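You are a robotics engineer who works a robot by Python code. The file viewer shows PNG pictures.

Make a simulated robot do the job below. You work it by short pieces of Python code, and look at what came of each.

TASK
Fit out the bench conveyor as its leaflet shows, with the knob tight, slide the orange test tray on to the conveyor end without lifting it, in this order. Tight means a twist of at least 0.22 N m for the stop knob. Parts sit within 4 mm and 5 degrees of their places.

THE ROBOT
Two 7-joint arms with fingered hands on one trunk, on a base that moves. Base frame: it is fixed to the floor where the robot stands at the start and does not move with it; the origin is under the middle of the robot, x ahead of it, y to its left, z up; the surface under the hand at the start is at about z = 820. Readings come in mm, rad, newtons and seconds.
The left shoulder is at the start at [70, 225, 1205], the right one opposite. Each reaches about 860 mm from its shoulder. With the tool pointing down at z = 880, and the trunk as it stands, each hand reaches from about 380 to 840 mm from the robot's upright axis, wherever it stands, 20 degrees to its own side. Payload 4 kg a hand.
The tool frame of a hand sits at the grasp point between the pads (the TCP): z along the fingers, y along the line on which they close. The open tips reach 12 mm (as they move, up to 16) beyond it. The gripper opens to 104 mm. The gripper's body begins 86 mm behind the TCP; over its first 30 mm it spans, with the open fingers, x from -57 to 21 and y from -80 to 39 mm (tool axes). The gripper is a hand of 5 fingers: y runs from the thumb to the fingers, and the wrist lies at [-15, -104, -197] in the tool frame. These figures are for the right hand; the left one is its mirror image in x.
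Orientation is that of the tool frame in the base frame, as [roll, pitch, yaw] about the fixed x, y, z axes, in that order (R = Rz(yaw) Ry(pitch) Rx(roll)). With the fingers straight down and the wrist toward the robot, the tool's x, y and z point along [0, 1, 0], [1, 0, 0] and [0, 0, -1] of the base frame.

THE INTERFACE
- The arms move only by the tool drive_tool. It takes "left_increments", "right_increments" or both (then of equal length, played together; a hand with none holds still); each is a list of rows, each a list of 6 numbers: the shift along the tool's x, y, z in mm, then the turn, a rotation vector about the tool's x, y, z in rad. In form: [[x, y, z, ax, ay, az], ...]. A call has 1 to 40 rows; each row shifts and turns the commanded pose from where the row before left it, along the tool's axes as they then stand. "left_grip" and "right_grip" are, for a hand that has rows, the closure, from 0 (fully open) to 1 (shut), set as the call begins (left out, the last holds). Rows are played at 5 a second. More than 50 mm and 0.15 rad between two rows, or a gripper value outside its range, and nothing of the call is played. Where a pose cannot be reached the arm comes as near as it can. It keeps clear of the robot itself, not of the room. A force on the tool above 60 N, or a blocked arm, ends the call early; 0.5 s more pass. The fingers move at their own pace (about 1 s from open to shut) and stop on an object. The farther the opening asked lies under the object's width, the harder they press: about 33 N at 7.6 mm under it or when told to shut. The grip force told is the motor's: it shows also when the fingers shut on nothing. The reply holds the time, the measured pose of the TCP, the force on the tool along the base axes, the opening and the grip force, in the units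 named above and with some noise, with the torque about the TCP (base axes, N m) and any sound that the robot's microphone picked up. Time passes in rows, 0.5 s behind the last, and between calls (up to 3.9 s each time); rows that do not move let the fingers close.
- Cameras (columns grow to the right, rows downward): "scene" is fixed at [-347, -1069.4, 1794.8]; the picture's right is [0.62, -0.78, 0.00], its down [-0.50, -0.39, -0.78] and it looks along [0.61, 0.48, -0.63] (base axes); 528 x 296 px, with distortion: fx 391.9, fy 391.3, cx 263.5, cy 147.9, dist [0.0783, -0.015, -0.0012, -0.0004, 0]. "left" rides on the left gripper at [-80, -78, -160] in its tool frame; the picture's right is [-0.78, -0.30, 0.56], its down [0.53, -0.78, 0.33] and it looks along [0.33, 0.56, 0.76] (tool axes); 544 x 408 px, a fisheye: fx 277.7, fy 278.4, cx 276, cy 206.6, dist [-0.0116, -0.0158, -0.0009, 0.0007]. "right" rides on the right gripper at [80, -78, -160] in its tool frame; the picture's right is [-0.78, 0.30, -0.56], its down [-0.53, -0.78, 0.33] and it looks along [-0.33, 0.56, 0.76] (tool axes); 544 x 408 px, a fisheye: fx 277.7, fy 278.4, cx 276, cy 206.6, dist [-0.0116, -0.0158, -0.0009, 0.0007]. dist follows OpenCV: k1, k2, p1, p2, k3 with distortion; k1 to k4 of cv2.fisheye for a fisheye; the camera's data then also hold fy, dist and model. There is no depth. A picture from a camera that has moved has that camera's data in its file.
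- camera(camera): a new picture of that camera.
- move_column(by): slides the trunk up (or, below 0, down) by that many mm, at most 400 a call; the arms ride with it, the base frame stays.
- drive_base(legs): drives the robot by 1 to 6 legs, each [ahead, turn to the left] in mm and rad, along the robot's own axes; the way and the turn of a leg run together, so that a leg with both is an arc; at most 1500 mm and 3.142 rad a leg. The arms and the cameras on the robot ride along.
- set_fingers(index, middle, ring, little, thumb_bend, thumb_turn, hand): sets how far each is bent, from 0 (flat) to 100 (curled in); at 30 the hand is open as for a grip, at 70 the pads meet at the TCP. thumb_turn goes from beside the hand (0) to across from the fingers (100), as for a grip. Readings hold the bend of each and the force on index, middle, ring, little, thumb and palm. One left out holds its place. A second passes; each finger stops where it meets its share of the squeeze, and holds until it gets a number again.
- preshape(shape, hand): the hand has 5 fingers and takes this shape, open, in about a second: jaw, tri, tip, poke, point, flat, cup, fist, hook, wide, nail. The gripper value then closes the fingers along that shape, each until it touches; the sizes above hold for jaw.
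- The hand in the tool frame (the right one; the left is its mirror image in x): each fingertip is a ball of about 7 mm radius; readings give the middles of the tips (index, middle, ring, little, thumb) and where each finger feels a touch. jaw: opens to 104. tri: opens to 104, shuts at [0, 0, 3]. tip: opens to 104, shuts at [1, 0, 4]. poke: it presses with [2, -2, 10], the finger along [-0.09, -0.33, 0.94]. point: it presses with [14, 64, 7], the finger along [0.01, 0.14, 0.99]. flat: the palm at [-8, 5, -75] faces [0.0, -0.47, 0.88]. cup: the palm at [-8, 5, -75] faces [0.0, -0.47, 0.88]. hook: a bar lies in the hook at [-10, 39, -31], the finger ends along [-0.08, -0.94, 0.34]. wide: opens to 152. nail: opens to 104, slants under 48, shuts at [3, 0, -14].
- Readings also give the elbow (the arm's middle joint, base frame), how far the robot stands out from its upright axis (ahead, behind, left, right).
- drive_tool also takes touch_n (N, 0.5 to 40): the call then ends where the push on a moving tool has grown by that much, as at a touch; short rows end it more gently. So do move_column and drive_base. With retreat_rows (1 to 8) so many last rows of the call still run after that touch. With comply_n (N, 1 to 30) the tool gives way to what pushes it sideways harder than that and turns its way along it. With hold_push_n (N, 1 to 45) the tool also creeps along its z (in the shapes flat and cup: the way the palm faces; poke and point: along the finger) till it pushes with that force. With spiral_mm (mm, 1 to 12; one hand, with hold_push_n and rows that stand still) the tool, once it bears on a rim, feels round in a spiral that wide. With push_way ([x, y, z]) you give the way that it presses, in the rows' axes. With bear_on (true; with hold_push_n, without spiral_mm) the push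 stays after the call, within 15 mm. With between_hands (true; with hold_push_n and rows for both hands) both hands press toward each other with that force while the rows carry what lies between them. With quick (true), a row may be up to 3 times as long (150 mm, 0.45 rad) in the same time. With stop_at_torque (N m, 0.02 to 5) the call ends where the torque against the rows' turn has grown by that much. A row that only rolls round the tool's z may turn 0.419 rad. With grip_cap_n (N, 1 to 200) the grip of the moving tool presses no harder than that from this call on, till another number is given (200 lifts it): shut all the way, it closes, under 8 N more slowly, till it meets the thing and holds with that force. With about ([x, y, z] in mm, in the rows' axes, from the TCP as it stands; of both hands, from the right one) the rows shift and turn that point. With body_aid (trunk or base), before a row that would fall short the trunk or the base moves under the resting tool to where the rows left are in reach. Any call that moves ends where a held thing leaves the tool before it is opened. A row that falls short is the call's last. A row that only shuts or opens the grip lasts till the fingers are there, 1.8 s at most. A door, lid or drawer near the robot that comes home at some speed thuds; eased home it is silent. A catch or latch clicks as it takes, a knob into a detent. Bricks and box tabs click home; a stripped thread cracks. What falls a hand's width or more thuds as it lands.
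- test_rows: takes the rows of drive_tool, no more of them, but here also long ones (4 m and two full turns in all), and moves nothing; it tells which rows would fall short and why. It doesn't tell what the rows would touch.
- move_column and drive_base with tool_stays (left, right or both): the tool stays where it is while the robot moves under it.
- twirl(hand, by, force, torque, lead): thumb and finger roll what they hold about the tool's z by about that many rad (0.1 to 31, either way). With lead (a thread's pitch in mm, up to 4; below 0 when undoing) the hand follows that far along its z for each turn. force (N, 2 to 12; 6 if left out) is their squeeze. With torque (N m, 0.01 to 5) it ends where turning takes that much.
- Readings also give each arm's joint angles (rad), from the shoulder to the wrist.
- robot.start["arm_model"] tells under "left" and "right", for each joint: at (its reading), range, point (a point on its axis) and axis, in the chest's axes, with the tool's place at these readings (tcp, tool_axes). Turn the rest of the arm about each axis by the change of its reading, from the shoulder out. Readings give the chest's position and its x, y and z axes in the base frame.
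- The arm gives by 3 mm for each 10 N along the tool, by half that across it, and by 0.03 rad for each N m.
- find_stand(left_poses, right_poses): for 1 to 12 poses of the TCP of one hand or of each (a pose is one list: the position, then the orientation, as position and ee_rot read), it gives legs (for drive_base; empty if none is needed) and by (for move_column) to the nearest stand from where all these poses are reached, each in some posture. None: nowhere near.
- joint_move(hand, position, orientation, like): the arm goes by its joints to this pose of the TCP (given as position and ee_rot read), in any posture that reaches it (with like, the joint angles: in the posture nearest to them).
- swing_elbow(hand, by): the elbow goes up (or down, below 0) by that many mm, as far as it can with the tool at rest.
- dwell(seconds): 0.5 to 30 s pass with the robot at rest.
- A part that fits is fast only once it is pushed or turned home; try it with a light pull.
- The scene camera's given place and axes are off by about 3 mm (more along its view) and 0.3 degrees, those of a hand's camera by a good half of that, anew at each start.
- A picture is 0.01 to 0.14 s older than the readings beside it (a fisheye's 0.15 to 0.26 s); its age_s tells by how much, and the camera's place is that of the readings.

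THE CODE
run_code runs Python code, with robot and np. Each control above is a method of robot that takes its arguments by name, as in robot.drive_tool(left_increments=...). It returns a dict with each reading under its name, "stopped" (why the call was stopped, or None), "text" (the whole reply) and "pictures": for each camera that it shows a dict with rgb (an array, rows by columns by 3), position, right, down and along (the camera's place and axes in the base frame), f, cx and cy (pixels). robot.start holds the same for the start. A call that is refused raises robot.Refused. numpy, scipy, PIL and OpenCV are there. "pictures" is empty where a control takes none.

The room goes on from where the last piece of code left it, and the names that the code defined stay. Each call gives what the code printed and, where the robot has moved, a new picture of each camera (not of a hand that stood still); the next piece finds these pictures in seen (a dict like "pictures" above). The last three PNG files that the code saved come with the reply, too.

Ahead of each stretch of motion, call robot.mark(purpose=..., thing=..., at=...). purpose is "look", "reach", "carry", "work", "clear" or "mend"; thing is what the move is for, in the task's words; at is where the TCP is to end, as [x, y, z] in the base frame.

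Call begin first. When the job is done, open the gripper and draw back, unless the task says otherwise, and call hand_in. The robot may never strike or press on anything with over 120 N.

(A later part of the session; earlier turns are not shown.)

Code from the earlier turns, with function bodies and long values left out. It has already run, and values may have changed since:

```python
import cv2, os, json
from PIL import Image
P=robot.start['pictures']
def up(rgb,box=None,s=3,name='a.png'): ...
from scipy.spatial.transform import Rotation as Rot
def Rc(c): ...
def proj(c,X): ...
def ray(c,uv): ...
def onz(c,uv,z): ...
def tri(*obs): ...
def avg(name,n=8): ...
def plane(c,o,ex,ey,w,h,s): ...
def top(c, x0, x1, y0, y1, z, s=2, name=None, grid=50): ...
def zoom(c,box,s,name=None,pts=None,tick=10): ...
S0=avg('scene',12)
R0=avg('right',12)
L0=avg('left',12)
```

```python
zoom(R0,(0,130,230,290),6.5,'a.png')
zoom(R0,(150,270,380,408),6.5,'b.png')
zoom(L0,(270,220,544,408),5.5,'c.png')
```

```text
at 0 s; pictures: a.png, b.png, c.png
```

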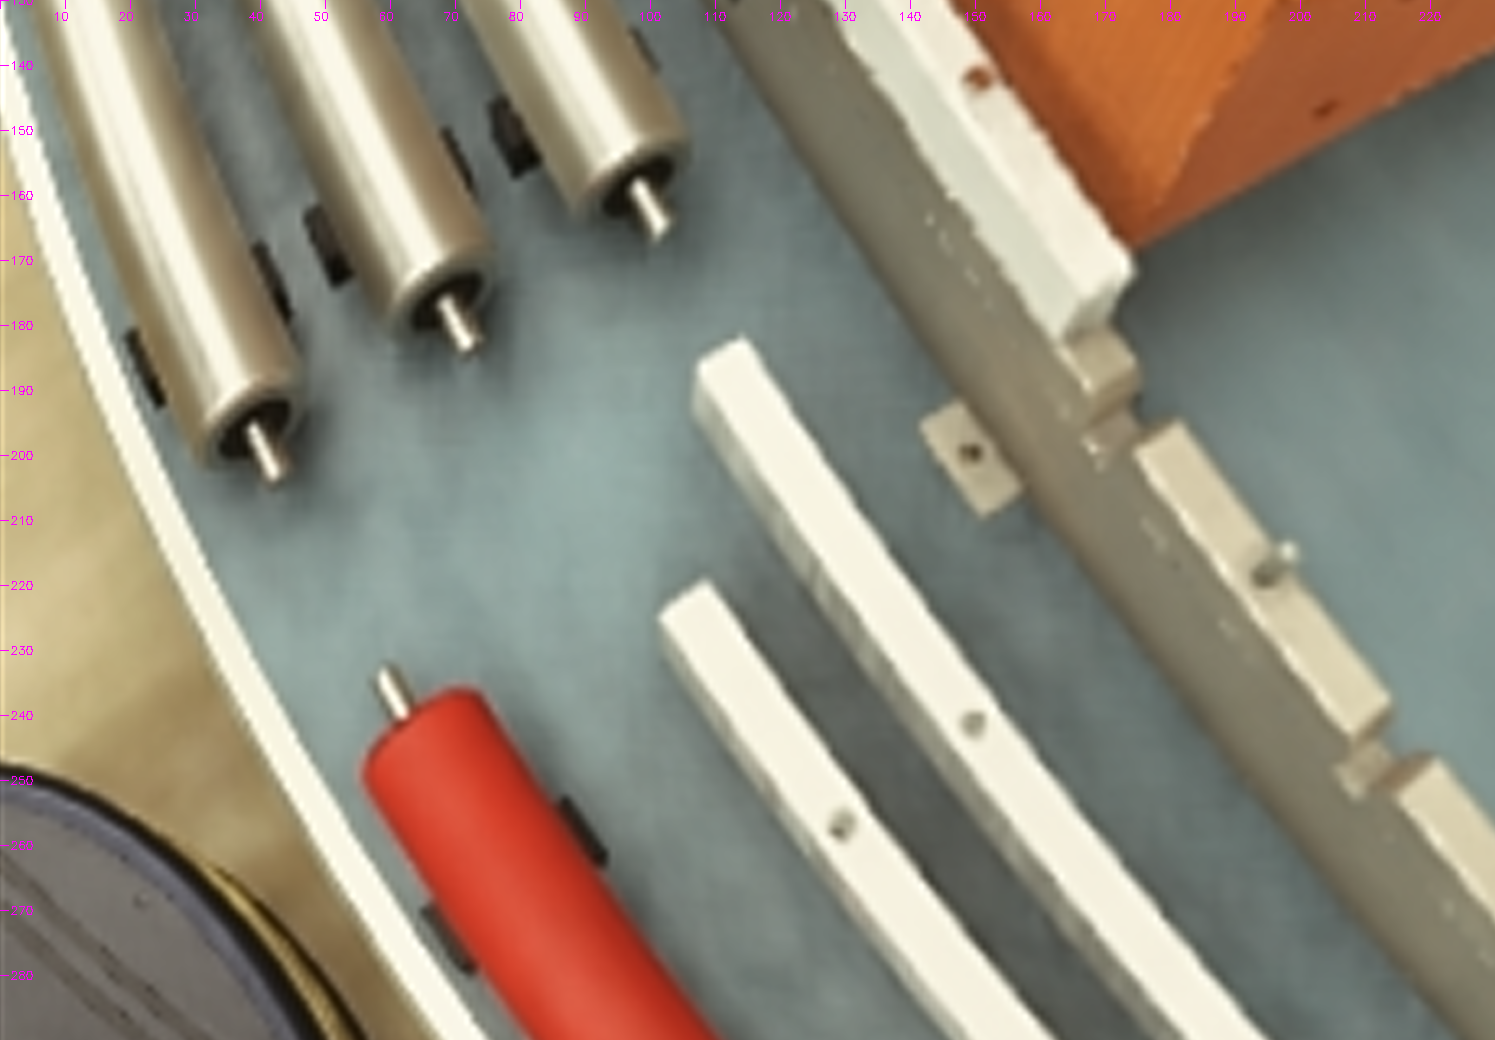

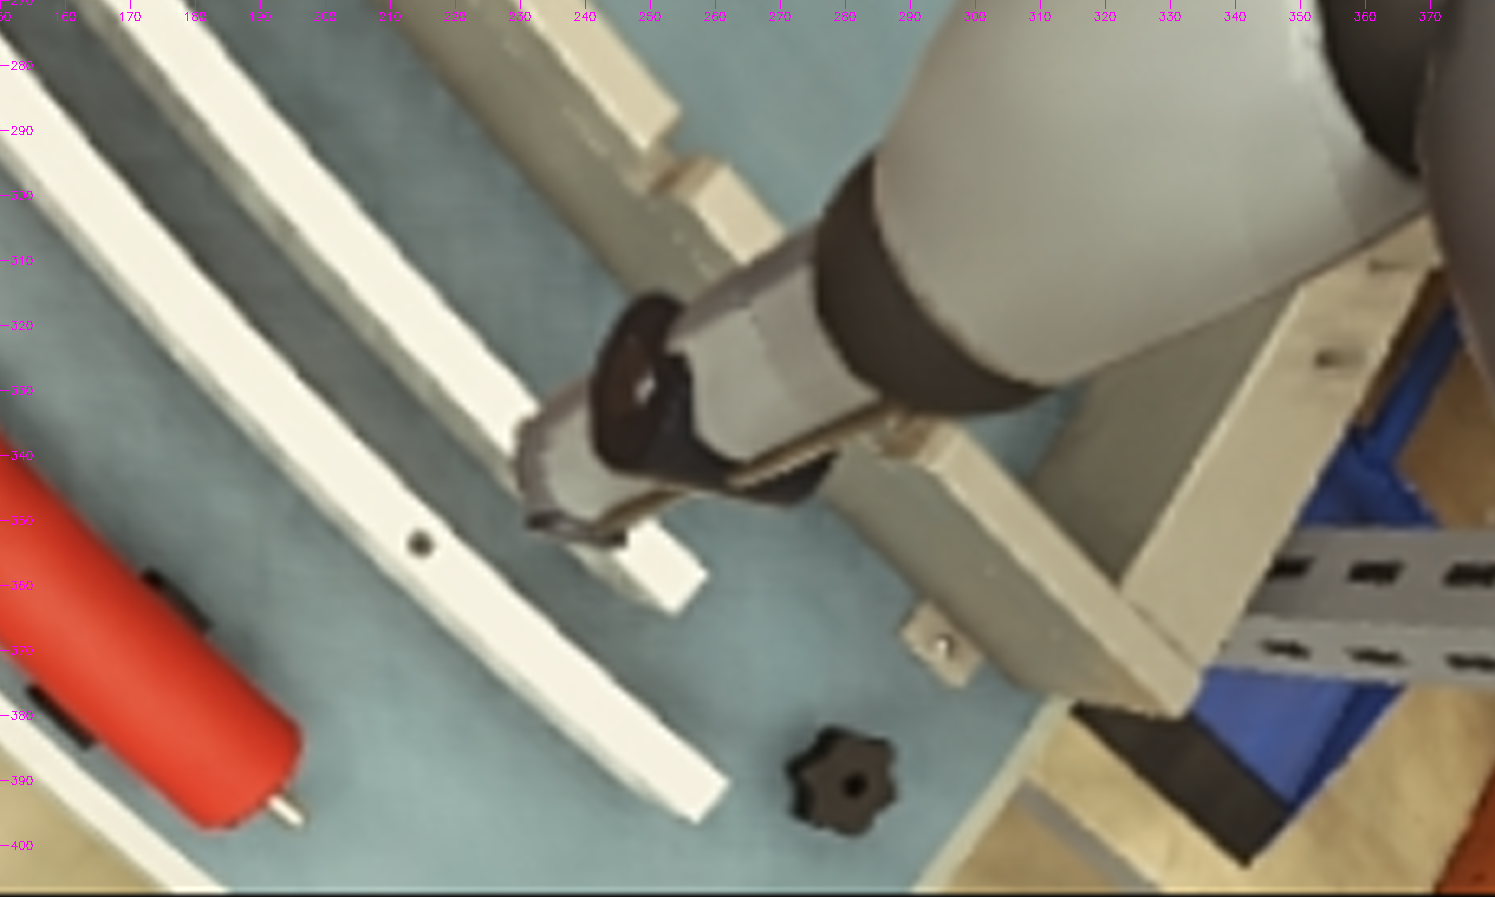

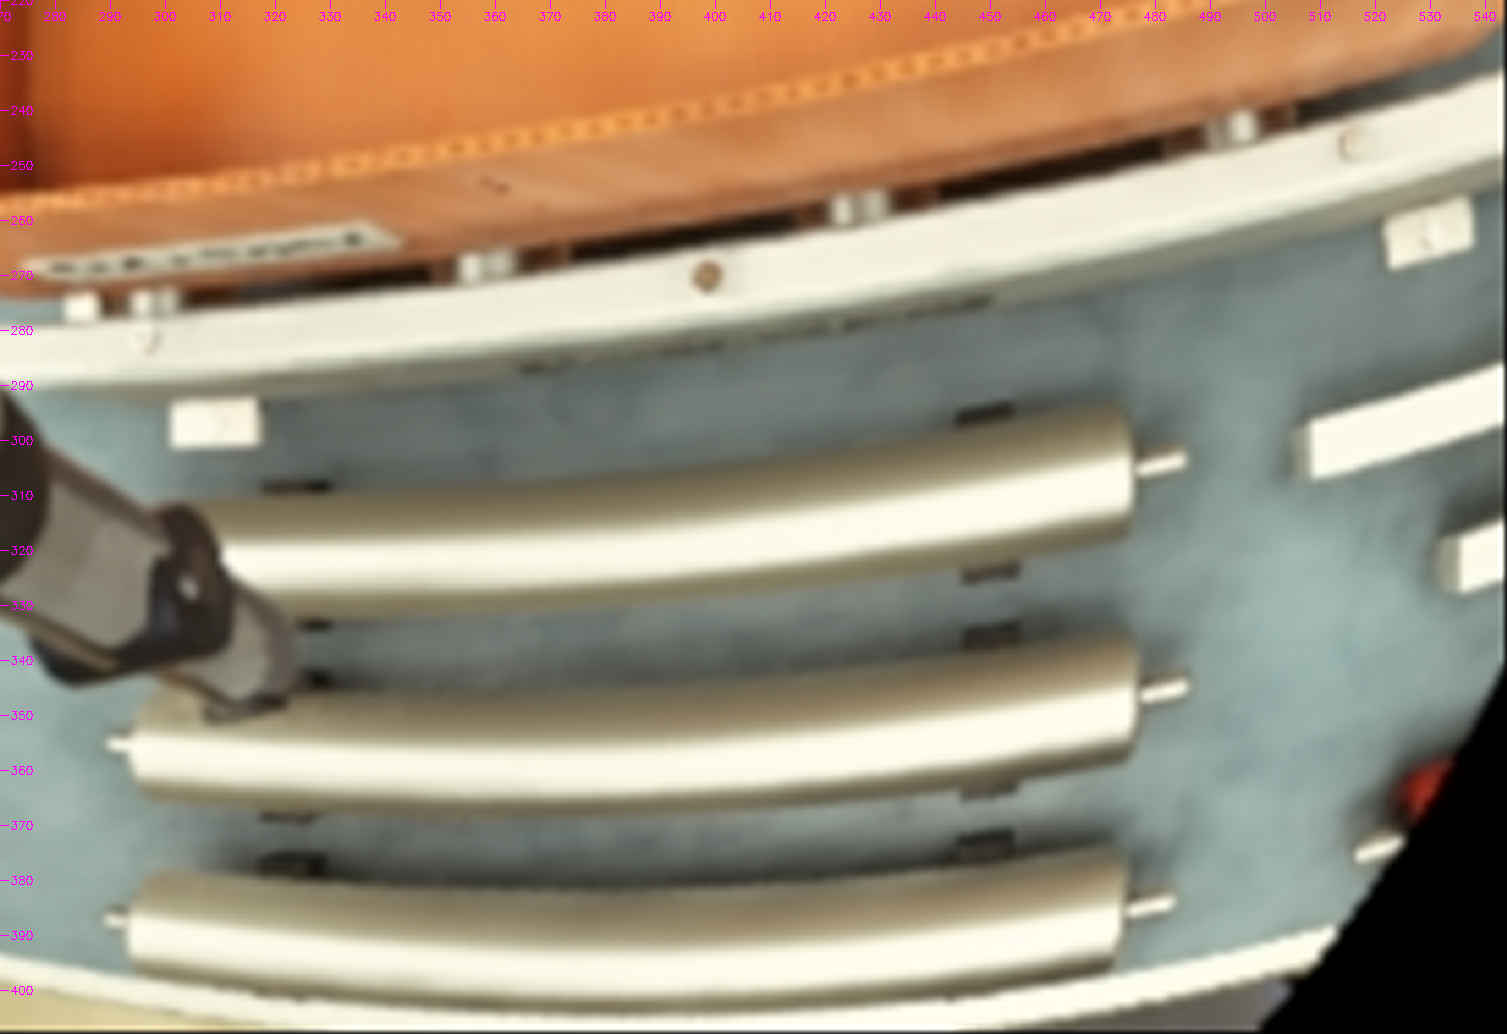

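```python
def Z(x0,y0,s): return lambda u,v:(x0+u/s,y0+v/s)
sa=Z(160,100,11); sb=Z(210,160,10); sc=Z(285,80,12); ra=Z(0,130,6.5); rb=Z(150,270,6.5); lc=Z(270,220,5.5)
T={
'foot2':[(S0,sa(897,616)),(R0,ra(970,453)),(L0,lc(1430,235))],
'foot3':[(S0,sb(906,698)),(R0,rb(944,644))],
'foot1':[(S0,sa(480,95)),(R0,(202/3,179/3)),(L0,lc(217,422))],
'rAh1':[(S0,sa(846,705)),(R0,ra(974,723))],
'rBh1':[(S0,sa(734,747)),(R0,ra(843,826))],
'rBh2':[(S0,sb(423,425)),(R0,rb(421,544))],
'knob':[(S0,sb(750,731)),(R0,rb(855,785))],
'pin1b':[(S0,sa(1034,576)),(R0,ra(1264,574))],
'pin1t':[(S0,sa(1036,524)),(R0,ra(1289,550))],
'stud1b':[(S0,sb(1268,437)),(R0,rb(1324,359))],
'corner':[(S0,sb(1003,634)),(R0,rb(1183,716))],
'ax1':[(S0,sa(672,462)),(R0,ra(660,231)),(L0,lc(1186,460))],
'ax2':[(S0,sa(526,516)),(R0,ra(470,344)),(L0,lc(1187,687))],
'ax3':[(S0,sa(367,570)),(R0,ra(277,474)),(L0,lc(1174,902))],
'redR':[(S0,sb(258,570)),(R0,rb(299,821))],
'redL':[(R0,ra(384,668)),(L0,lc(1356,858))],
'scr3':[(S0,sa(859,307)),(R0,ra(978,77)),(L0,lc(1354,145))],
'rA_Lend_near':[(S0,sa(688,526)),(R0,ra(697,362)),(L0,lc(1312,479))],
'rB_Lend_near':[(S0,sa(637,644)),(R0,ra(659,616)),(L0,lc(1460,592))],
'rB_Rend_near':[(S0,sb(577,662)),(R0,rb(697,822))],
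'rB_Rend_far':[(S0,sb(615,645)),(R0,rb(730,785))],
'rA_Rend_near':[(S0,sb(610,520)),(R0,rb(676,614))],
'rA_Rend_far':[(S0,sb(647,502)),(R0,rb(709,574))],
'farpinb':[(S0,sc(443,572)),(R0,(301.5,141))],
'leafTL':[(S0,(359.7,42.8)),(R0,(404,36))],
'leafTR':[(S0,(455.8,97)),(R0,(497,193))],
'leafBL':[(S0,(318.5,113.5)),(R0,(297,111.5))],
'trayNR':[(S0,sa(965,160)),(R0,(590/3,388/3))],
'trayFR':[(S0,sc(283,183)),(R0,(306.5,84)),(L0,(1409/3,78/3))],
}
W={}
for k,o in T.items():
    W[k],e=tri(*o); print(k,W[k],e)
```

```text
foot2 [ 481.8 -312.7  840.8] [[0.5, 0.8], [-1.2, -3.5], [1.8, 0.9]]
foot3 [ 332.5 -676.8  837.6] [[-0.3, 0.2], [0.5, -0.4]]
foot1 [615.1  14.6 846.2] [[1.2, 1.3], [-0.5, -3.6], [0.7, 1.9]]
rAh1 [ 411.6 -350.9  874.1] [[0.1, -0.0], [-0.2, 0.1]]
rBh1 [ 376.2 -336.2  873.2] [[0.4, -0.1], [-1.0, 0.4]]
rBh2 [ 310.  -505.3  864.9] [[0.1, -0.0], [-0.2, 0.1]]
knob [ 285.1 -652.3  849.9] [[-0.1, 0.1], [0.2, -0.1]]
pin1b [ 461.6 -387.4  913.5] [[-0.3, 0.2], [0.7, -0.4]]
pin1t [ 461.  -387.5  934.2] [[-0.6, 0.4], [1.7, -1.2]]
stud1b [ 439.  -733.4  901.5] [[-0.3, 0.3], [0.6, -0.5]]
corner [ 325.5 -712.1  901.1] [[-0.0, 0.0], [0.0, -0.0]]
ax1 [ 474.6 -219.7  864.8] [[1.0, 1.2], [-1.1, -4.9], [2.0, 2.3]]
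ax2 [ 424.2 -198.3  862.6] [[1.0, 1.1], [-1.5, -4.1], [1.5, 1.7]]
ax3 [ 371.9 -176.8  861.6] [[1.3, 1.1], [-1.7, -3.8], [0.9, 2.1]]
redR [ 235.3 -502.4  861.3] [[0.5, -0.1], [-0.9, 0.5]]
redL [ 351.4 -226.4  848.7] [[-0.4, 0.0], [0.2, -0.5]]
scr3 [ 513.4 -273.6  934.1] [[0.7, 1.1], [-1.3, -4.6], [2.3, 1.0]]
rA_Lend_near [ 452.  -247.3  865.5] [[0.8, 1.0], [-1.7, -4.2], [2.0, 1.3]]
rB_Lend_near [ 399.3 -273.3  862.5] [[0.9, 0.9], [-1.6, -4.0], [1.6, 1.6]]
rB_Rend_near [ 265.5 -601.2  861.8] [[-0.2, 0.1], [0.4, -0.2]]
rB_Rend_far [ 277.5 -606.5  862.2] [[-0.2, 0.1], [0.4, -0.2]]
rA_Rend_near [ 316.2 -575.2  862.5] [[-0.1, 0.1], [0.3, -0.2]]
rA_Rend_far [ 328.8 -580.1  863. ] [[-0.2, 0.1], [0.3, -0.2]]
farpinb [ 733.5 -496.7  909.8] [[-0.5, 1.1], [1.4, -1.7]]
leafTL [ 921.7 -511.1 1182. ] [[0.3, 2.2], [1.1, -3.0]]
leafTR [ 763.  -896.2 1179.8] [[-0.4, 2.0], [1.3, -1.8]]
leafBL [ 773.5 -453.8  933.5] [[-0.5, 1.5], [1.7, -2.3]]
trayNR [ 500.5 -327.7 1025.1] [[-0.7, 0.8], [2.6, -2.3]]
trayFR [ 752.1 -417.4 1008.9] [[-0.1, 2.3], [-0.6, -3.8], [0.6, -2.8]]
at 0 s; pictures: none, as the robot has not moved
```

```python
def pose(r,h): 
    return np.array(r[h+'_position'],float),Rot.from_euler('xyz',r[h+'_ee_rot']).as_matrix()
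st=robot.start
tips={}
for h in ['left','right']:
    p,R=pose(st,h); tips[h]=p+np.array(st[h+'_fingertips'])@R.T
for c in [S0,R0,L0]: print(c['position'],c['right'],c['down'],c['along'])
a=zoom(R0,(220,160,340,370),5,None,tips['right'])
b=zoom(L0,(200,160,340,370),5,None,tips['left'])
Image.fromarray(np.hstack([a,b])).save('a.png')
zoom(S0,(180,25,290,145),9,'b.png',np.vstack([tips['left'],tips['right']]))
for i in range(4):
    c=robot.camera(camera='right'); print(c['text']); c=c['pictures']['right']; print(c['position'],c['along'])
```

```text
[ -347.  -1069.4  1794.8] [ 0.6197 -0.7849  0.    ] [-0.4954 -0.3911 -0.7757] [ 0.6088  0.4806 -0.6311]
[ 304.7 -343.1 1254.2] [ 0.2957 -0.777   0.5557] [-0.7773 -0.5338 -0.3329] [ 0.5553 -0.3335 -0.7618]
[ 508.8 -164.9 1251.1] [-0.2959 -0.7758 -0.5573] [-0.7771  0.5347 -0.3318] [ 0.5554  0.3349 -0.7612]
taken
[ 304.7 -343.1 1254.2] [ 0.5553 -0.3335 -0.7618]
taken
[ 304.7 -343.1 1254.2] [ 0.5553 -0.3335 -0.7618]
taken
[ 304.7 -343.1 1254.2] [ 0.5553 -0.3335 -0.7618]
taken
[ 304.7 -343.1 1254.2] [ 0.5553 -0.3335 -0.7618]
at 0 s; pictures: a.png, b.png
```

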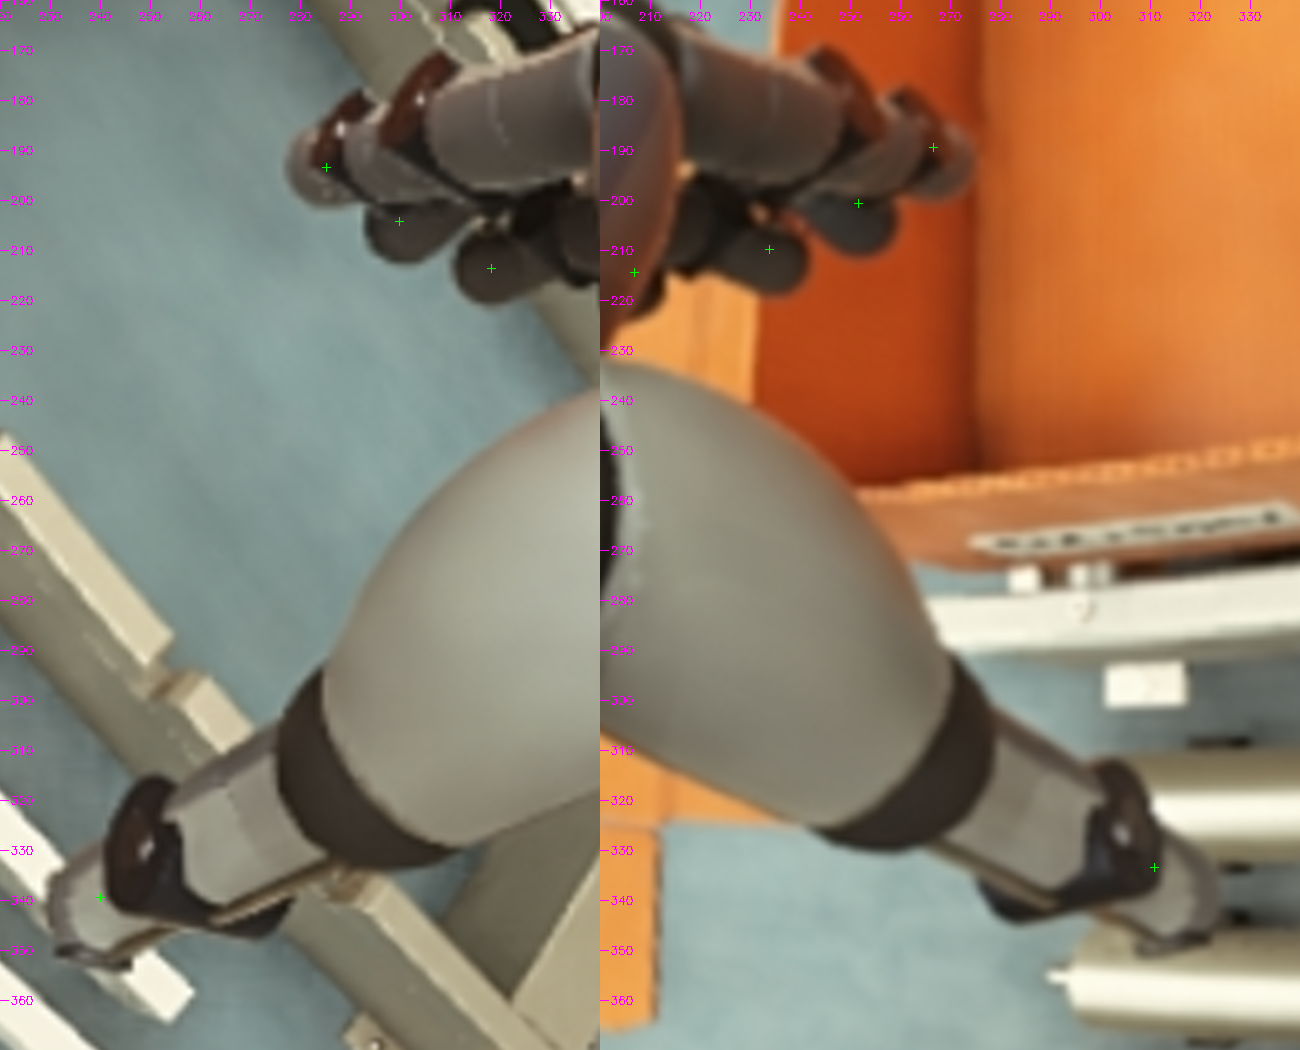

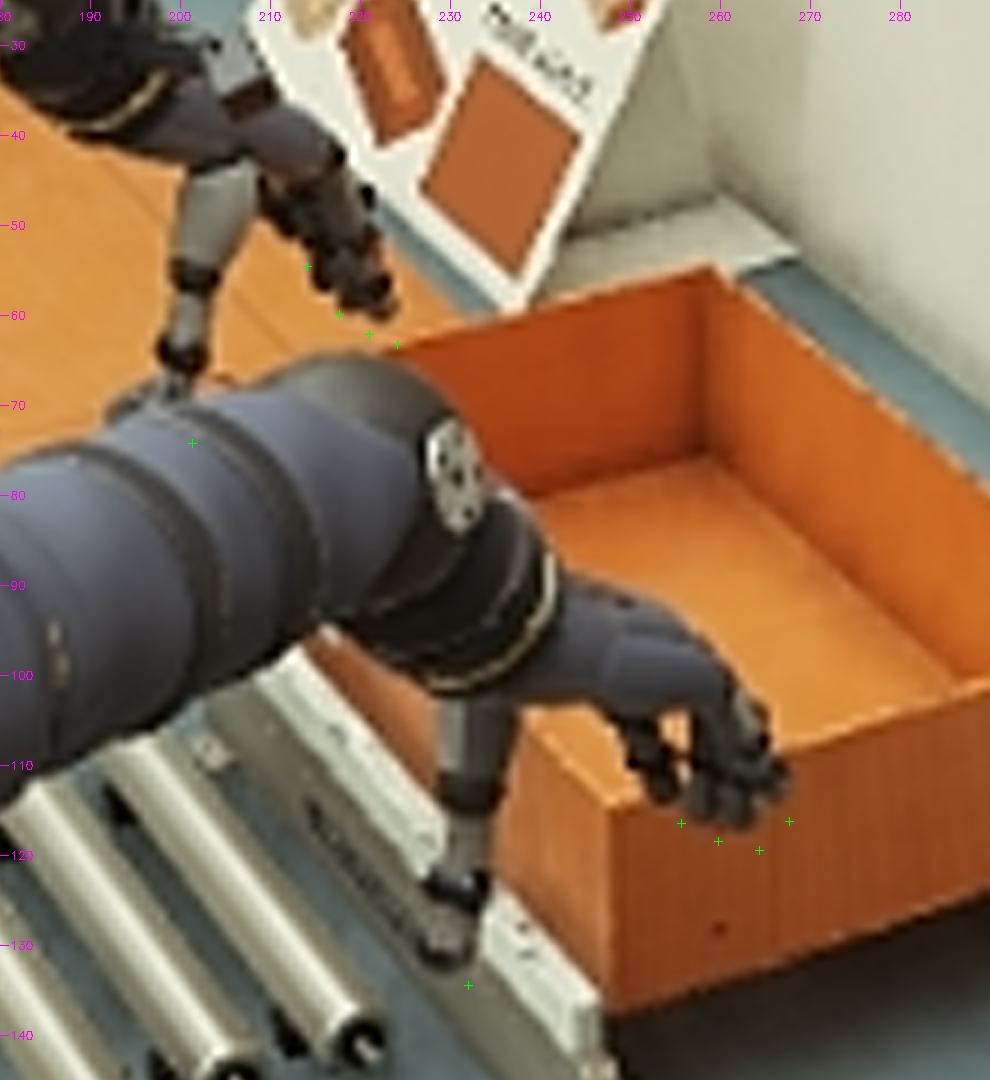

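```python
from scipy.optimize import least_squares
def corr(c,d):
    # d: shift (camera axes, mm), turn (camera axes, rad)
    R=Rc(c); c2=dict(c)
    c2['position']=np.array(c['position'])+R.T@d[:3]
    R2=(R.T@Rot.from_rotvec(d[3:6]).as_matrix()).T
    c2['right'],c2['down'],c2['along']=R2
    return c2
nomR=np.array([[5.7,58.6,2.9],[-10.9,58.7,3.6],[-28.3,59.3,0],[-43,57,-19],[0,-59.2,2]])
nomL=nomR*[-1,1,1]
pR,RR=pose(st,'right'); pL,RL=pose(st,'left')
tR=pR+nomR@RR.T; tL=pL+nomL@RL.T
known=[('S',tR[4],(229.8,130.3),.7),('S',tR[0],(265.7,112.3),.7),('S',tR[1],(262.2,115.3),.7),('S',tL[0],(222.5,58.6),.8),
('R',tR[1],(300.7,204.7),1),('R',tR[2],(318,213.4),1),('R',tR[0],(285.5,193.5),1),('R',tR[4],(239,342),2),
('L',tL[2],(234.7,212),1),('L',tL[1],(252.3,203.4),1),('L',tL[0],(267.3,192),1),('L',tL[4],(313,339.5),2)]
C={'S':S0,'R':R0,'L':L0}
def nm(c): return 'S' if c is S0 else 'R' if c is R0 else 'L'
keys=list(T)
sig={'S':[3,3,6,.007,.007,.007],'R':[2,2,3,.004,.004,.004],'L':[2,2,3,.004,.004,.004]}
def res(x):
    cs={n:corr(C[n],x[6*i:6*i+6]) for i,n in enumerate('SRL')}
    r=[x[6*i:6*i+6]/sig[n] for i,n in enumerate('SRL')]
    X=x[18:].reshape(-1,3)
    for k,p in zip(keys,X):
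        for c,uv in T[k]: r.append((proj(cs[nm(c)],p)-uv)/0.5)
    for n,p,uv,s in known: r.append((proj(cs[n],p)-uv)/s)
    g=lambda k:X[keys.index(k)][2]
    for grp in [['foot1','foot2','foot3'],['rAh1','rBh1','rBh2','rA_Lend_near','rB_Lend_near','rB_Rend_near','rA_Rend_near'],['ax1','ax2','ax3'],['pin1b','corner','farpinb']]:
        z=np.array([g(k) for k in grp]); r.append((z-z.mean())/0.5)
    return np.concatenate(r)
x0=np.concatenate([np.zeros(18)]+[W[k] for k in keys])
s=least_squares(res,x0,loss='soft_l1',x_scale='jac')
D={n:s.x[6*i:6*i+6] for i,n in enumerate('SRL')}
print({n:(d[:3].round(1),np.degrees(d[3:]).round(2)) for n,d in D.items()})
cs={n:corr(C[n],D[n]) for n in 'SRL'}
for k,p in zip(keys,s.x[18:].reshape(-1,3)):
    W[k]=p; print(k,p.round(1),[np.round(proj(cs[nm(c)],p)-uv,1).tolist() for c,uv in T[k]])
for n,p,uv,s_ in known: print(n,(proj(cs[n],p)-uv).round(1))
```

```text
{'S': (array([-0.3,  0.3,  0.7]), array([-0.56,  0.28, -0.05])), 'R': (array([ 0.2, -0.6,  0.6]), array([ 0.01, -0.05,  0.03])), 'L': (array([-0.4, -1.5,  0.1]), array([0.07, 0.02, 0.11]))}
foot2 [ 485.1 -316.3  824.9] [[0.1, 0.0], [0.1, 0.2], [-0.3, 0.0]]
foot3 [ 333.2 -685.4  824.8] [[-0.1, 0.0], [0.1, -0.0]]
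foot1 [625.9  23.6 824.7] [[-0.0, -0.4], [0.1, -0.2], [0.2, 0.2]]
rAh1 [ 419.6 -351.1  849.1] [[0.0, 0.1], [-0.0, -0.0]]
rBh1 [ 382.7 -336.2  849.1] [[0.2, 0.0], [-0.1, 0.0]]
rBh2 [ 311.3 -511.5  849.1] [[0.0, 0.0], [-0.0, 0.0]]
knob [ 284.9 -660.7  837.6] [[0.0, -0.0], [-0.0, 0.0]]
pin1b [ 471.2 -389.3  891.5] [[0.1, -0.1], [-0.0, 0.0]]
pin1t [ 469.8 -389.   912.3] [[-0.5, 0.3], [0.1, -0.1]]
stud1b [ 441.8 -742.6  890.6] [[0.3, -0.4], [-0.2, 0.2]]
corner [ 326.2 -720.9  891.4] [[0.4, -0.6], [-0.1, 0.3]]
ax1 [ 478.1 -221.   847.7] [[0.3, 0.4], [0.4, -0.3], [0.0, 0.6]]
ax2 [ 425.8 -198.8  847.7] [[-0.2, 0.0], [0.0, -0.0], [0.0, -0.0]]
ax3 [ 372.3 -176.9  847.7] [[-0.2, -0.1], [0.1, 0.1], [-0.1, -0.0]]
redR [ 234.7 -508.6  847. ] [[0.2, -0.0], [-0.1, 0.1]]
redL [ 352.3 -226.1  848.7] [[-0.3, 0.0], [0.1, -0.2]]
scr3 [ 517.4 -276.5  921.3] [[0.2, -0.3], [0.0, 0.1], [-0.0, 0.1]]
rA_Lend_near [ 454.6 -249.2  849.2] [[0.1, 0.3], [-0.2, 0.1], [-0.1, -0.2]]
rB_Lend_near [ 400.1 -275.9  849. ] [[-0.1, -0.0], [0.1, -0.2], [0.2, 0.2]]
rB_Rend_near [ 264.8 -608.6  849.1] [[-0.4, 0.1], [0.2, -0.1]]
rB_Rend_far [ 277.1 -614.1  849.3] [[-0.3, 0.1], [0.1, -0.1]]
rA_Rend_near [ 317.  -582.4  849.1] [[-0.1, -0.1], [0.1, 0.0]]
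rA_Rend_far [ 329.9 -587.6  848.8] [[-0.1, 0.0], [0.0, -0.0]]
farpinb [ 747.9 -502.1  891.5] [[0.4, -0.2], [-0.3, 0.1]]
leafTL [ 925.7 -515.6 1174.3] [[0.0, 0.1], [0.0, -0.1]]
leafTR [ 766.5 -903.2 1173.8] [[-0.0, 0.2], [0.1, -0.1]]
leafBL [ 786.9 -457.7  916.8] [[0.0, -0.1], [-0.0, 0.0]]
trayNR [ 516.  -325.1 1001.8] [[-0.1, 0.1], [0.0, -0.0]]
trayFR [ 759.5 -423.3  999.1] [[0.4, 0.3], [-0.5, -0.2], [0.2, -0.2]]
S [0.4 0.3]
S [-11.8   0.1]
S [-4.1 -0.9]
S [-0.3  0.5]
R [-0.4  0.1]
R [0.5 0.5]
R [-0.1 -0. ]
R [ 0.9 -1.2]
L [-0.2  0.2]
L [ 0.2 -0.3]
L [-0.1 -0.2]
L [-0.5 -2.5]
at 0 s; pictures: none, as the robot has not moved
```

```python
known[1]=('S',tR[0],(253.8,112.5),.7); known[2]=('S',tR[2],(262.2,115.3),.7); known.append(('S',tR[3],(265.7,112.3),.7)); known.append(('S',tR[1],(258,114.5),.7))
s=least_squares(res,s.x,loss='soft_l1',x_scale='jac')
D={n:s.x[6*i:6*i+6] for i,n in enumerate('SRL')}
print({n:(d[:3].round(1),np.degrees(d[3:]).round(2)) for n,d in D.items()})
cs={n:corr(C[n],D[n]) for n in 'SRL'}
for k,p in zip(keys,s.x[18:].reshape(-1,3)): W[k]=p
d=W['foot3']-W['foot1']; d[2]=0; U=d/np.linalg.norm(d); V=np.array([-U[1],U[0],0]); ZZ=np.array([0,0,1.])
O=W['pin1b']*[1,1,0]; print(U,V,O,np.degrees(np.arctan2(V[1],V[0])))
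def B(a,b=None,z=None):
    p=np.array(a,float) if b is None else np.array([a,b,z],float)
    return O+p@np.array([U,V,ZZ])
def toB(X): return (np.array(X)-O)@np.array([U,V,ZZ]).T
for k in keys: print(k,toB(W[k]).round(1))
def topB(c,a0,a1,b0,b1,z,s=2,name=None,grid=50,pts=None):
    im=plane(c,B(a0,b1,z),U,-V,a1-a0,b1-b0,s).copy()
    col=(255,0,255)
    if grid:
        for b in np.arange(np.ceil(b0/grid)*grid,b1,grid):
            v=int(round((b1-b)*s)); cv2.putText(im,str(int(b)),(2,v+4),0,0.4,col,1)
            for a in np.arange(np.ceil(a0/grid)*grid,a1,grid):
                cv2.drawMarker(im,(int(round((a-a0)*s)),v),col,cv2.MARKER_CROSS,5,1)
        for a in np.arange(np.ceil(a0/grid)*grid,a1,grid):
            cv2.putText(im,str(int(a)),(int((a-a0)*s)-12,12),0,0.4,col,1)
    if pts is not None:
        for p in pts: cv2.drawMarker(im,(int(round((p[0]-a0)*s)),int(round((b1-p[1])*s))),(0,255,0),cv2.MARKER_CROSS,9,1)
    if name: Image.fromarray(im).save(name)
    return im
topB(cs['R'],-150,450,-50,400,891.5,2.5,'a.png')
topB(cs['S'],-150,450,-50,400,891.5,2.5,'b.png')
topB(cs['S'],-500,500,-250,500,848,1.5,'c.png')
```

```text
{'S': (array([ 0.5,  0.3, -1.1]), array([-0.58,  0.28, -0.03])), 'R': (array([ 0.2, -0.6,  1.2]), array([ 0.01, -0.04,  0.02])), 'L': (array([-0.4, -1.5,  0.6]), array([0.1 , 0.01, 0.05]))}
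[-0.38149271 -0.92437185  0.        ] [ 0.92437185 -0.38149271  0.        ] [ 471.81111357 -389.64229779    0.        ] -22.426175189468264
foot2 [-72.8 -15.  823.9]
foot3 [327.  -14.6 823.8]
foot1 [-441.3  -14.6  823.7]
rAh1 [-15.6 -62.4 848.2]
rBh1 [ -15.3 -102.2  848.2]
rBh2 [ 174.3 -101.3  848.2]
knob [322.5 -68.8 836.6]
pin1b [  0.    0.  890.5]
pin1t [ 3.000e-01 -1.400e+00  9.113e+02]
stud1b [338.5 107.9 889.7]
corner [362.5  -7.5 890.4]
ax1 [-158.4  -58.   846.7]
ax2 [-159.  -114.8  846.7]
ax3 [-158.8 -172.7  846.8]
redR [ 200.9 -173.3  846.1]
redL [-105.5 -172.4  847.8]
scr3 [-1.220e+02 -4.000e-01  9.204e+02]
rA_Lend_near [-123.3  -68.9  848.3]
rB_Lend_near [ -77.7 -109.2  848.1]
rB_Rend_near [ 281.9 -107.3  848.1]
rB_Rend_far [282.3 -93.8 848.3]
rA_Rend_near [237.7 -69.  848.1]
rA_Rend_far [237.6 -55.  847.8]
farpinb [ -1.3 299.4 890.5]
leafTL [ -56.8  469.5 1173.7]
leafTR [ 363.2  470.  1173.4]
leafBL [-57.3 318.8 915.7]
trayNR [ -76.6   17.  1000.9]
trayFR [-78.6 280.1 998.3]
at 0 s; pictures: a.png, b.png, c.png
```

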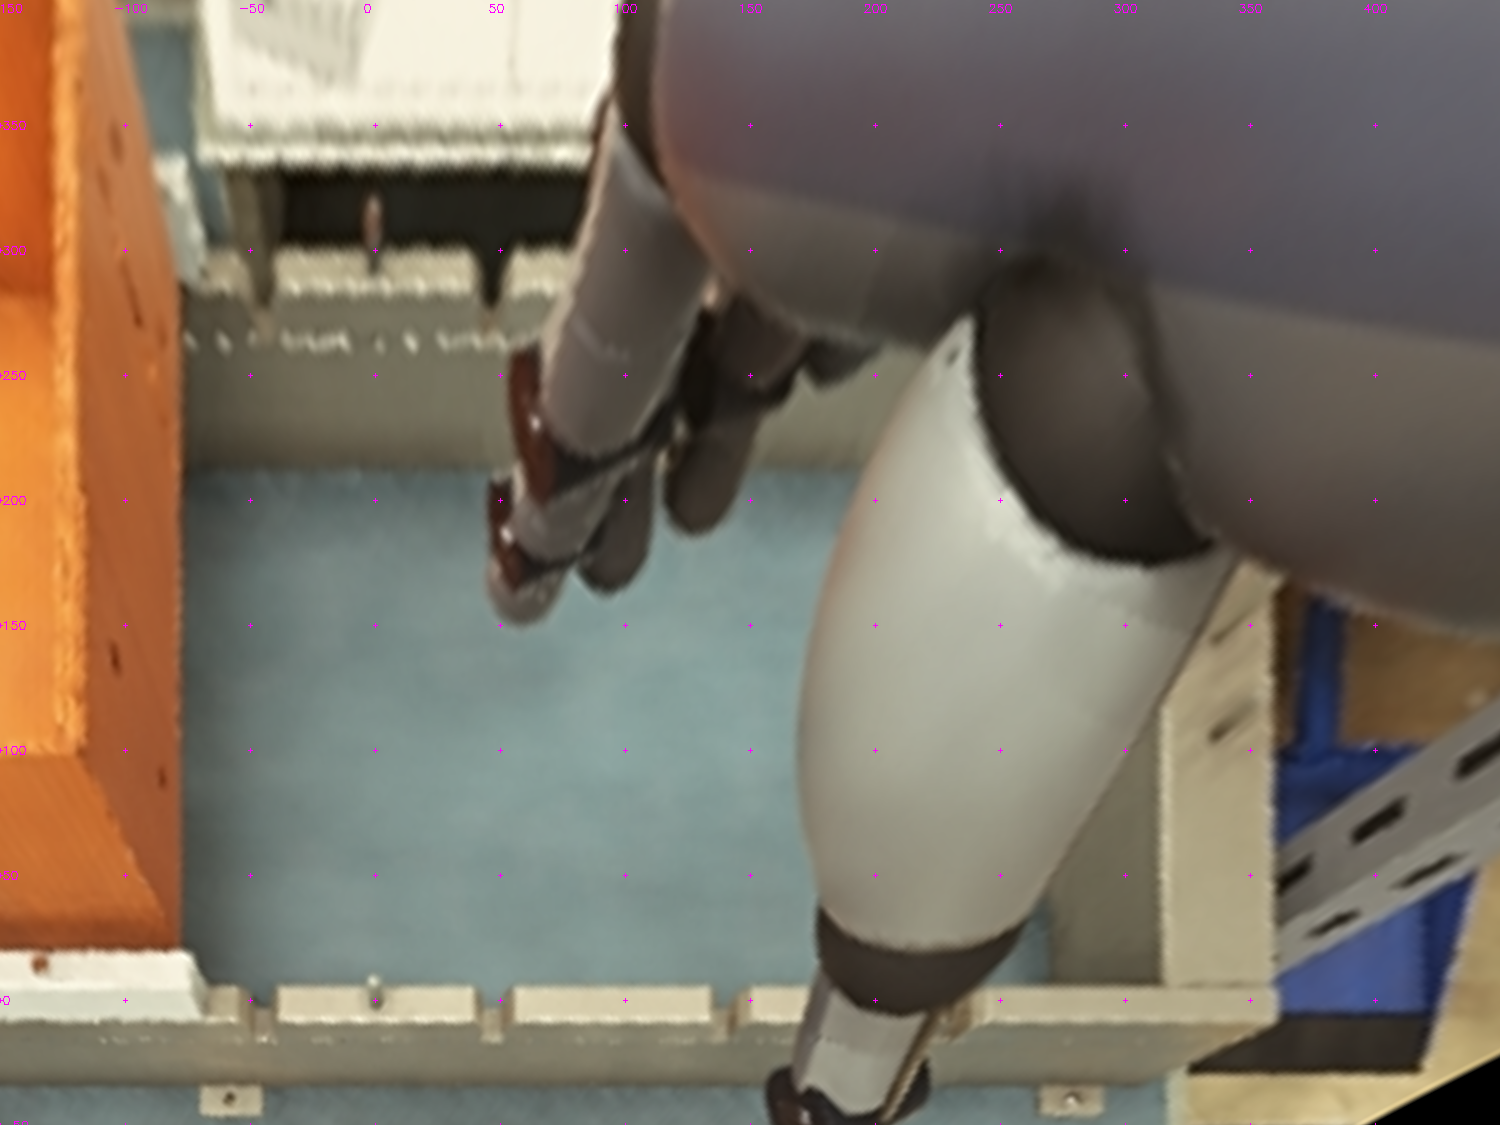

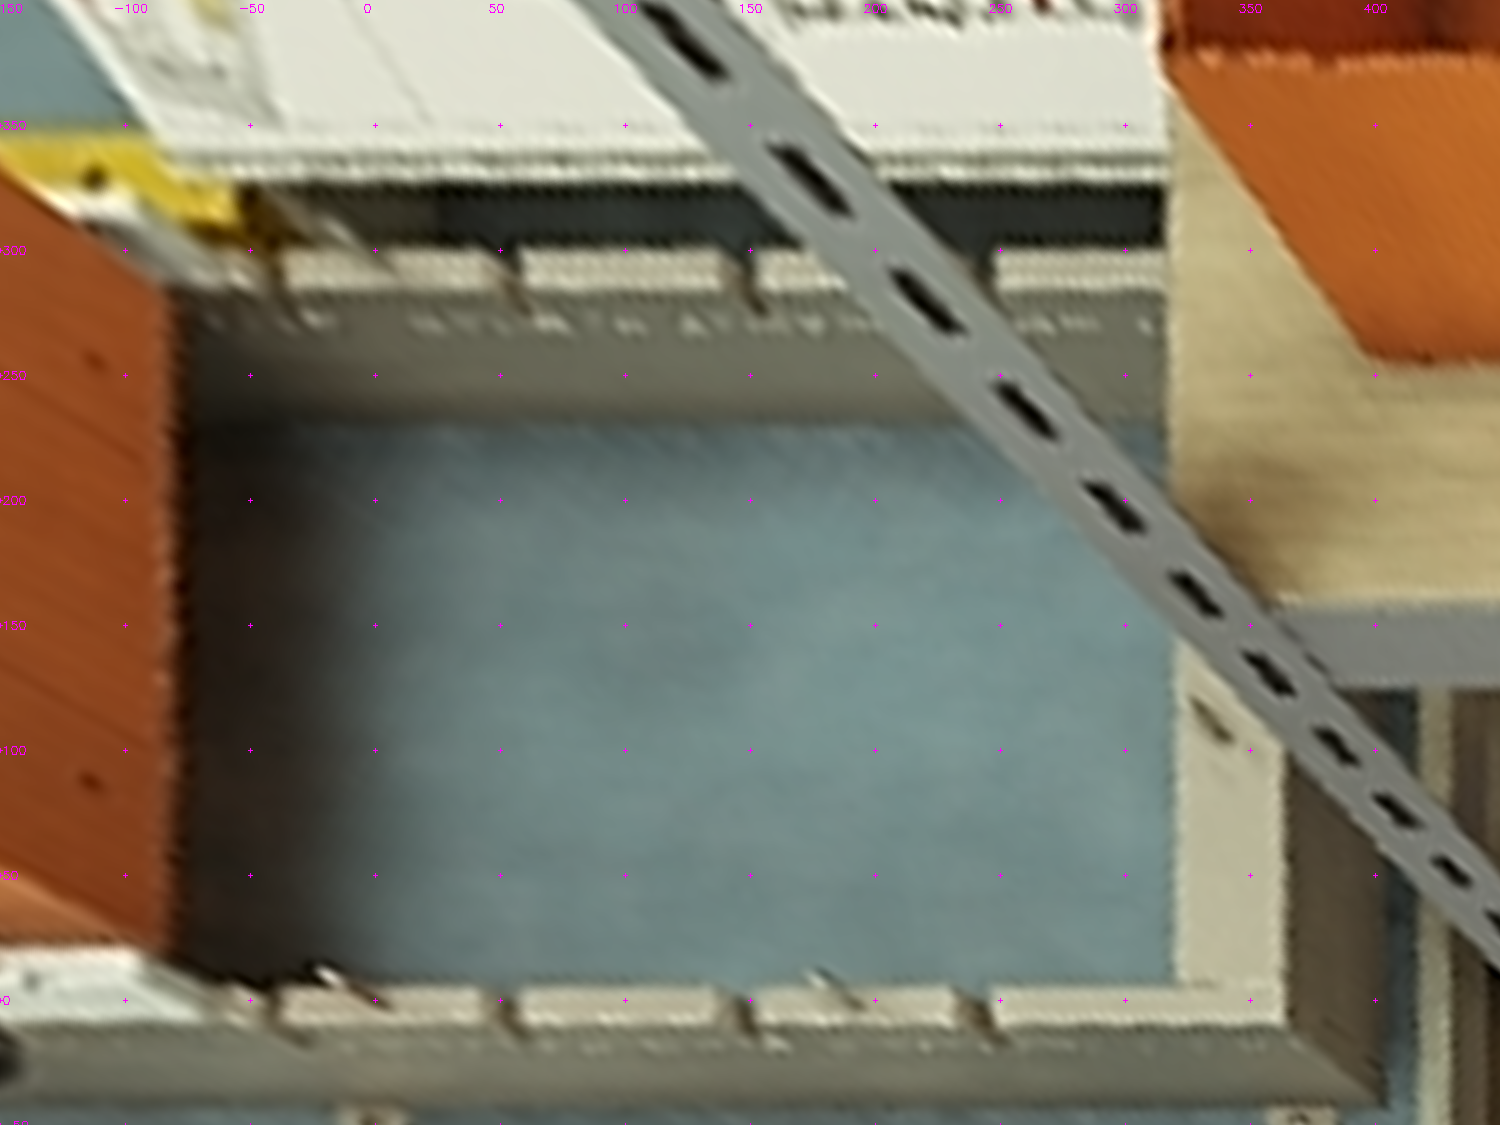

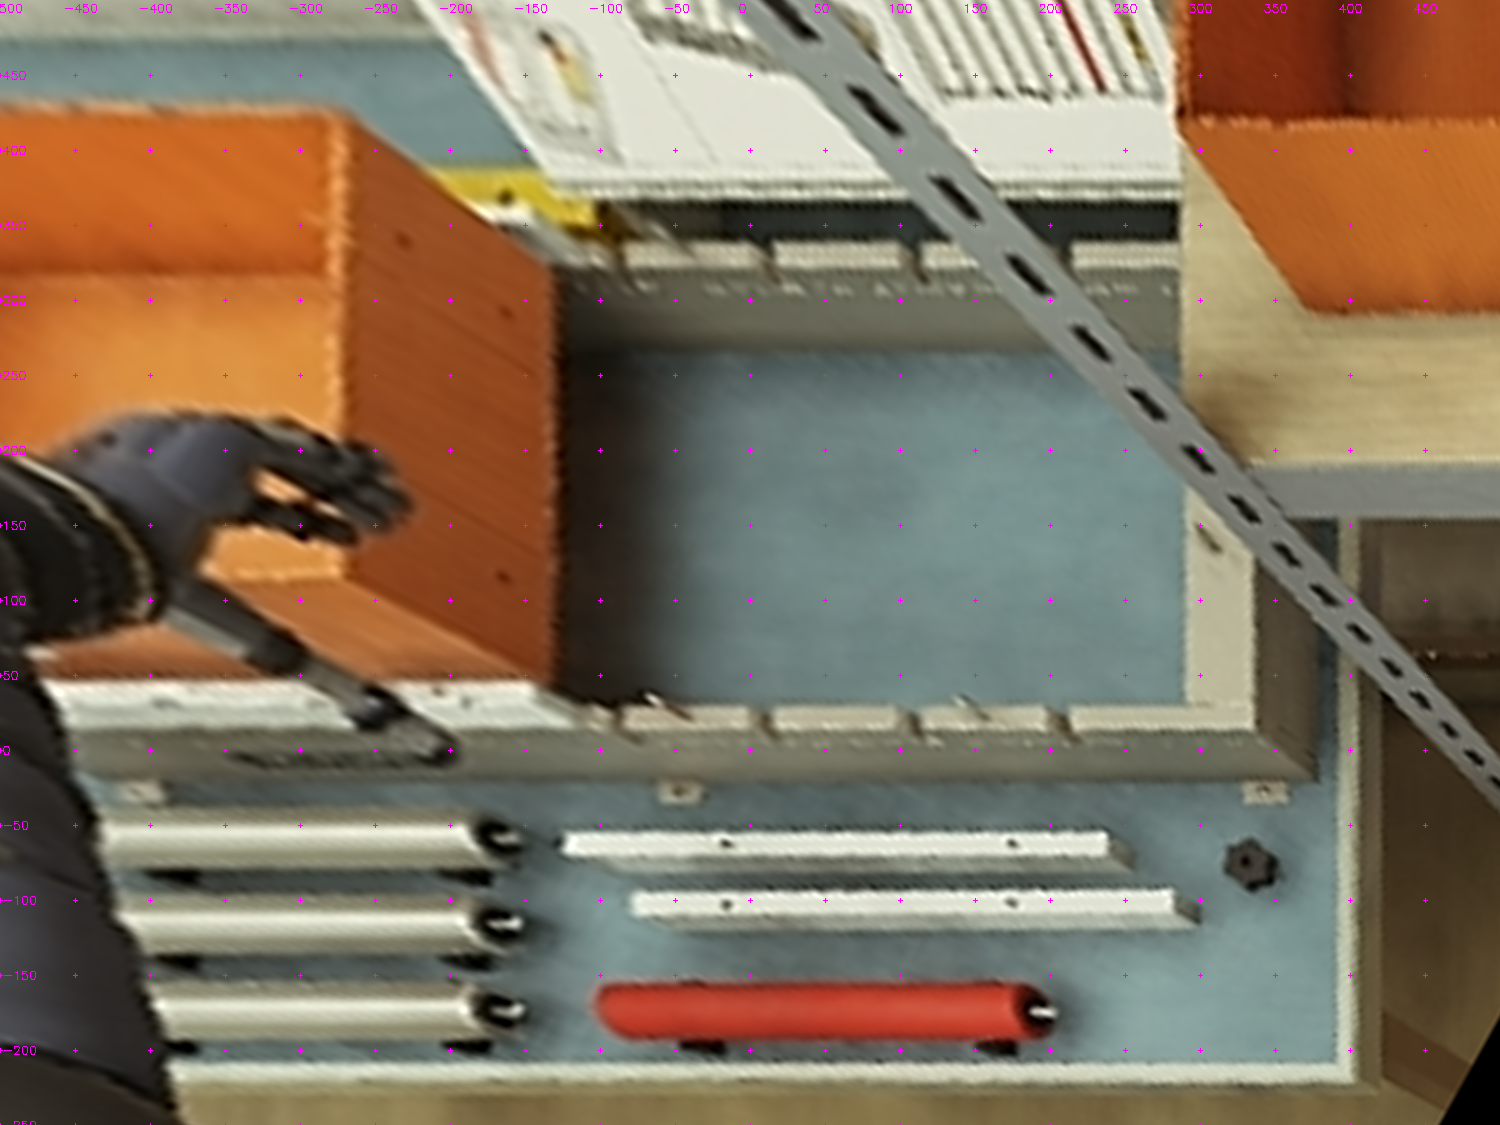

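```python
S,R_,L_=cs['S'],cs['R'],cs['L']
print('cams',[toB(c['position']).round() for c in (S,R_,L_)])
for uv in [(382,45),(360,141),(341,225),(330,285)]:
    print('S',[toB(onz(S,uv,z)).round().tolist() for z in (800,1000,1300)])
for uv in [(348,358),(361,358),(376,358.5),(400,359)]:
    print('R',[toB(onz(R_,uv,z)).round().tolist() for z in (300,500,800)])
tl=toB(W['leafTL']); bl=toB(W['leafBL'])
e=(bl-tl); Lh=np.linalg.norm(e); e/=Lh; print(Lh,e)
E=e[0]*U+e[1]*V+e[2]*ZZ
ims=[plane(c,W['leafTL']-10*U-10*E,U,E,440,320,3) for c in (S,R_)]
Image.fromarray(ims[0]).save('a.png'); Image.fromarray(ims[1]).save('b.png')
a=topB(L_,-560,-60,-240,60,847,3); b=topB(L_,-560,-60,-40,330,1000,3)
Image.fromarray(np.vstack([b,a])).save('c.png')
```

```text
cams [array([ 942., -498., 1795.]), array([  20., -171., 1254.]), array([-222.,  -50., 1251.])]
S [[-571.0, 1141.0, 800.0], [-267.0, 812.0, 1000.0], [189.0, 318.0, 1300.0]]
S [[53.0, 457.0, 800.0], [232.0, 266.0, 1000.0], [500.0, -22.0, 1300.0]]
S [[359.0, 121.0, 800.0], [476.0, -3.0, 1000.0], [652.0, -190.0, 1300.0]]
S [[511.0, -38.0, 800.0], [597.0, -130.0, 1000.0], [727.0, -269.0, 1300.0]]
R [[934.0, 407.0, 300.0], [742.0, 286.0, 500.0], [455.0, 104.0, 800.0]]
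R [[1019.0, 465.0, 300.0], [810.0, 332.0, 500.0], [496.0, 132.0, 800.0]]
R [[1134.0, 538.0, 300.0], [901.0, 389.0, 500.0], [550.0, 166.0, 800.0]]
R [[1359.0, 677.0, 300.0], [1079.0, 499.0, 500.0], [657.0, 233.0, 800.0]]
298.83306675736924 [-0.0019238  -0.50429047 -0.86353195]
at 0 s; pictures: a.png, b.png
```

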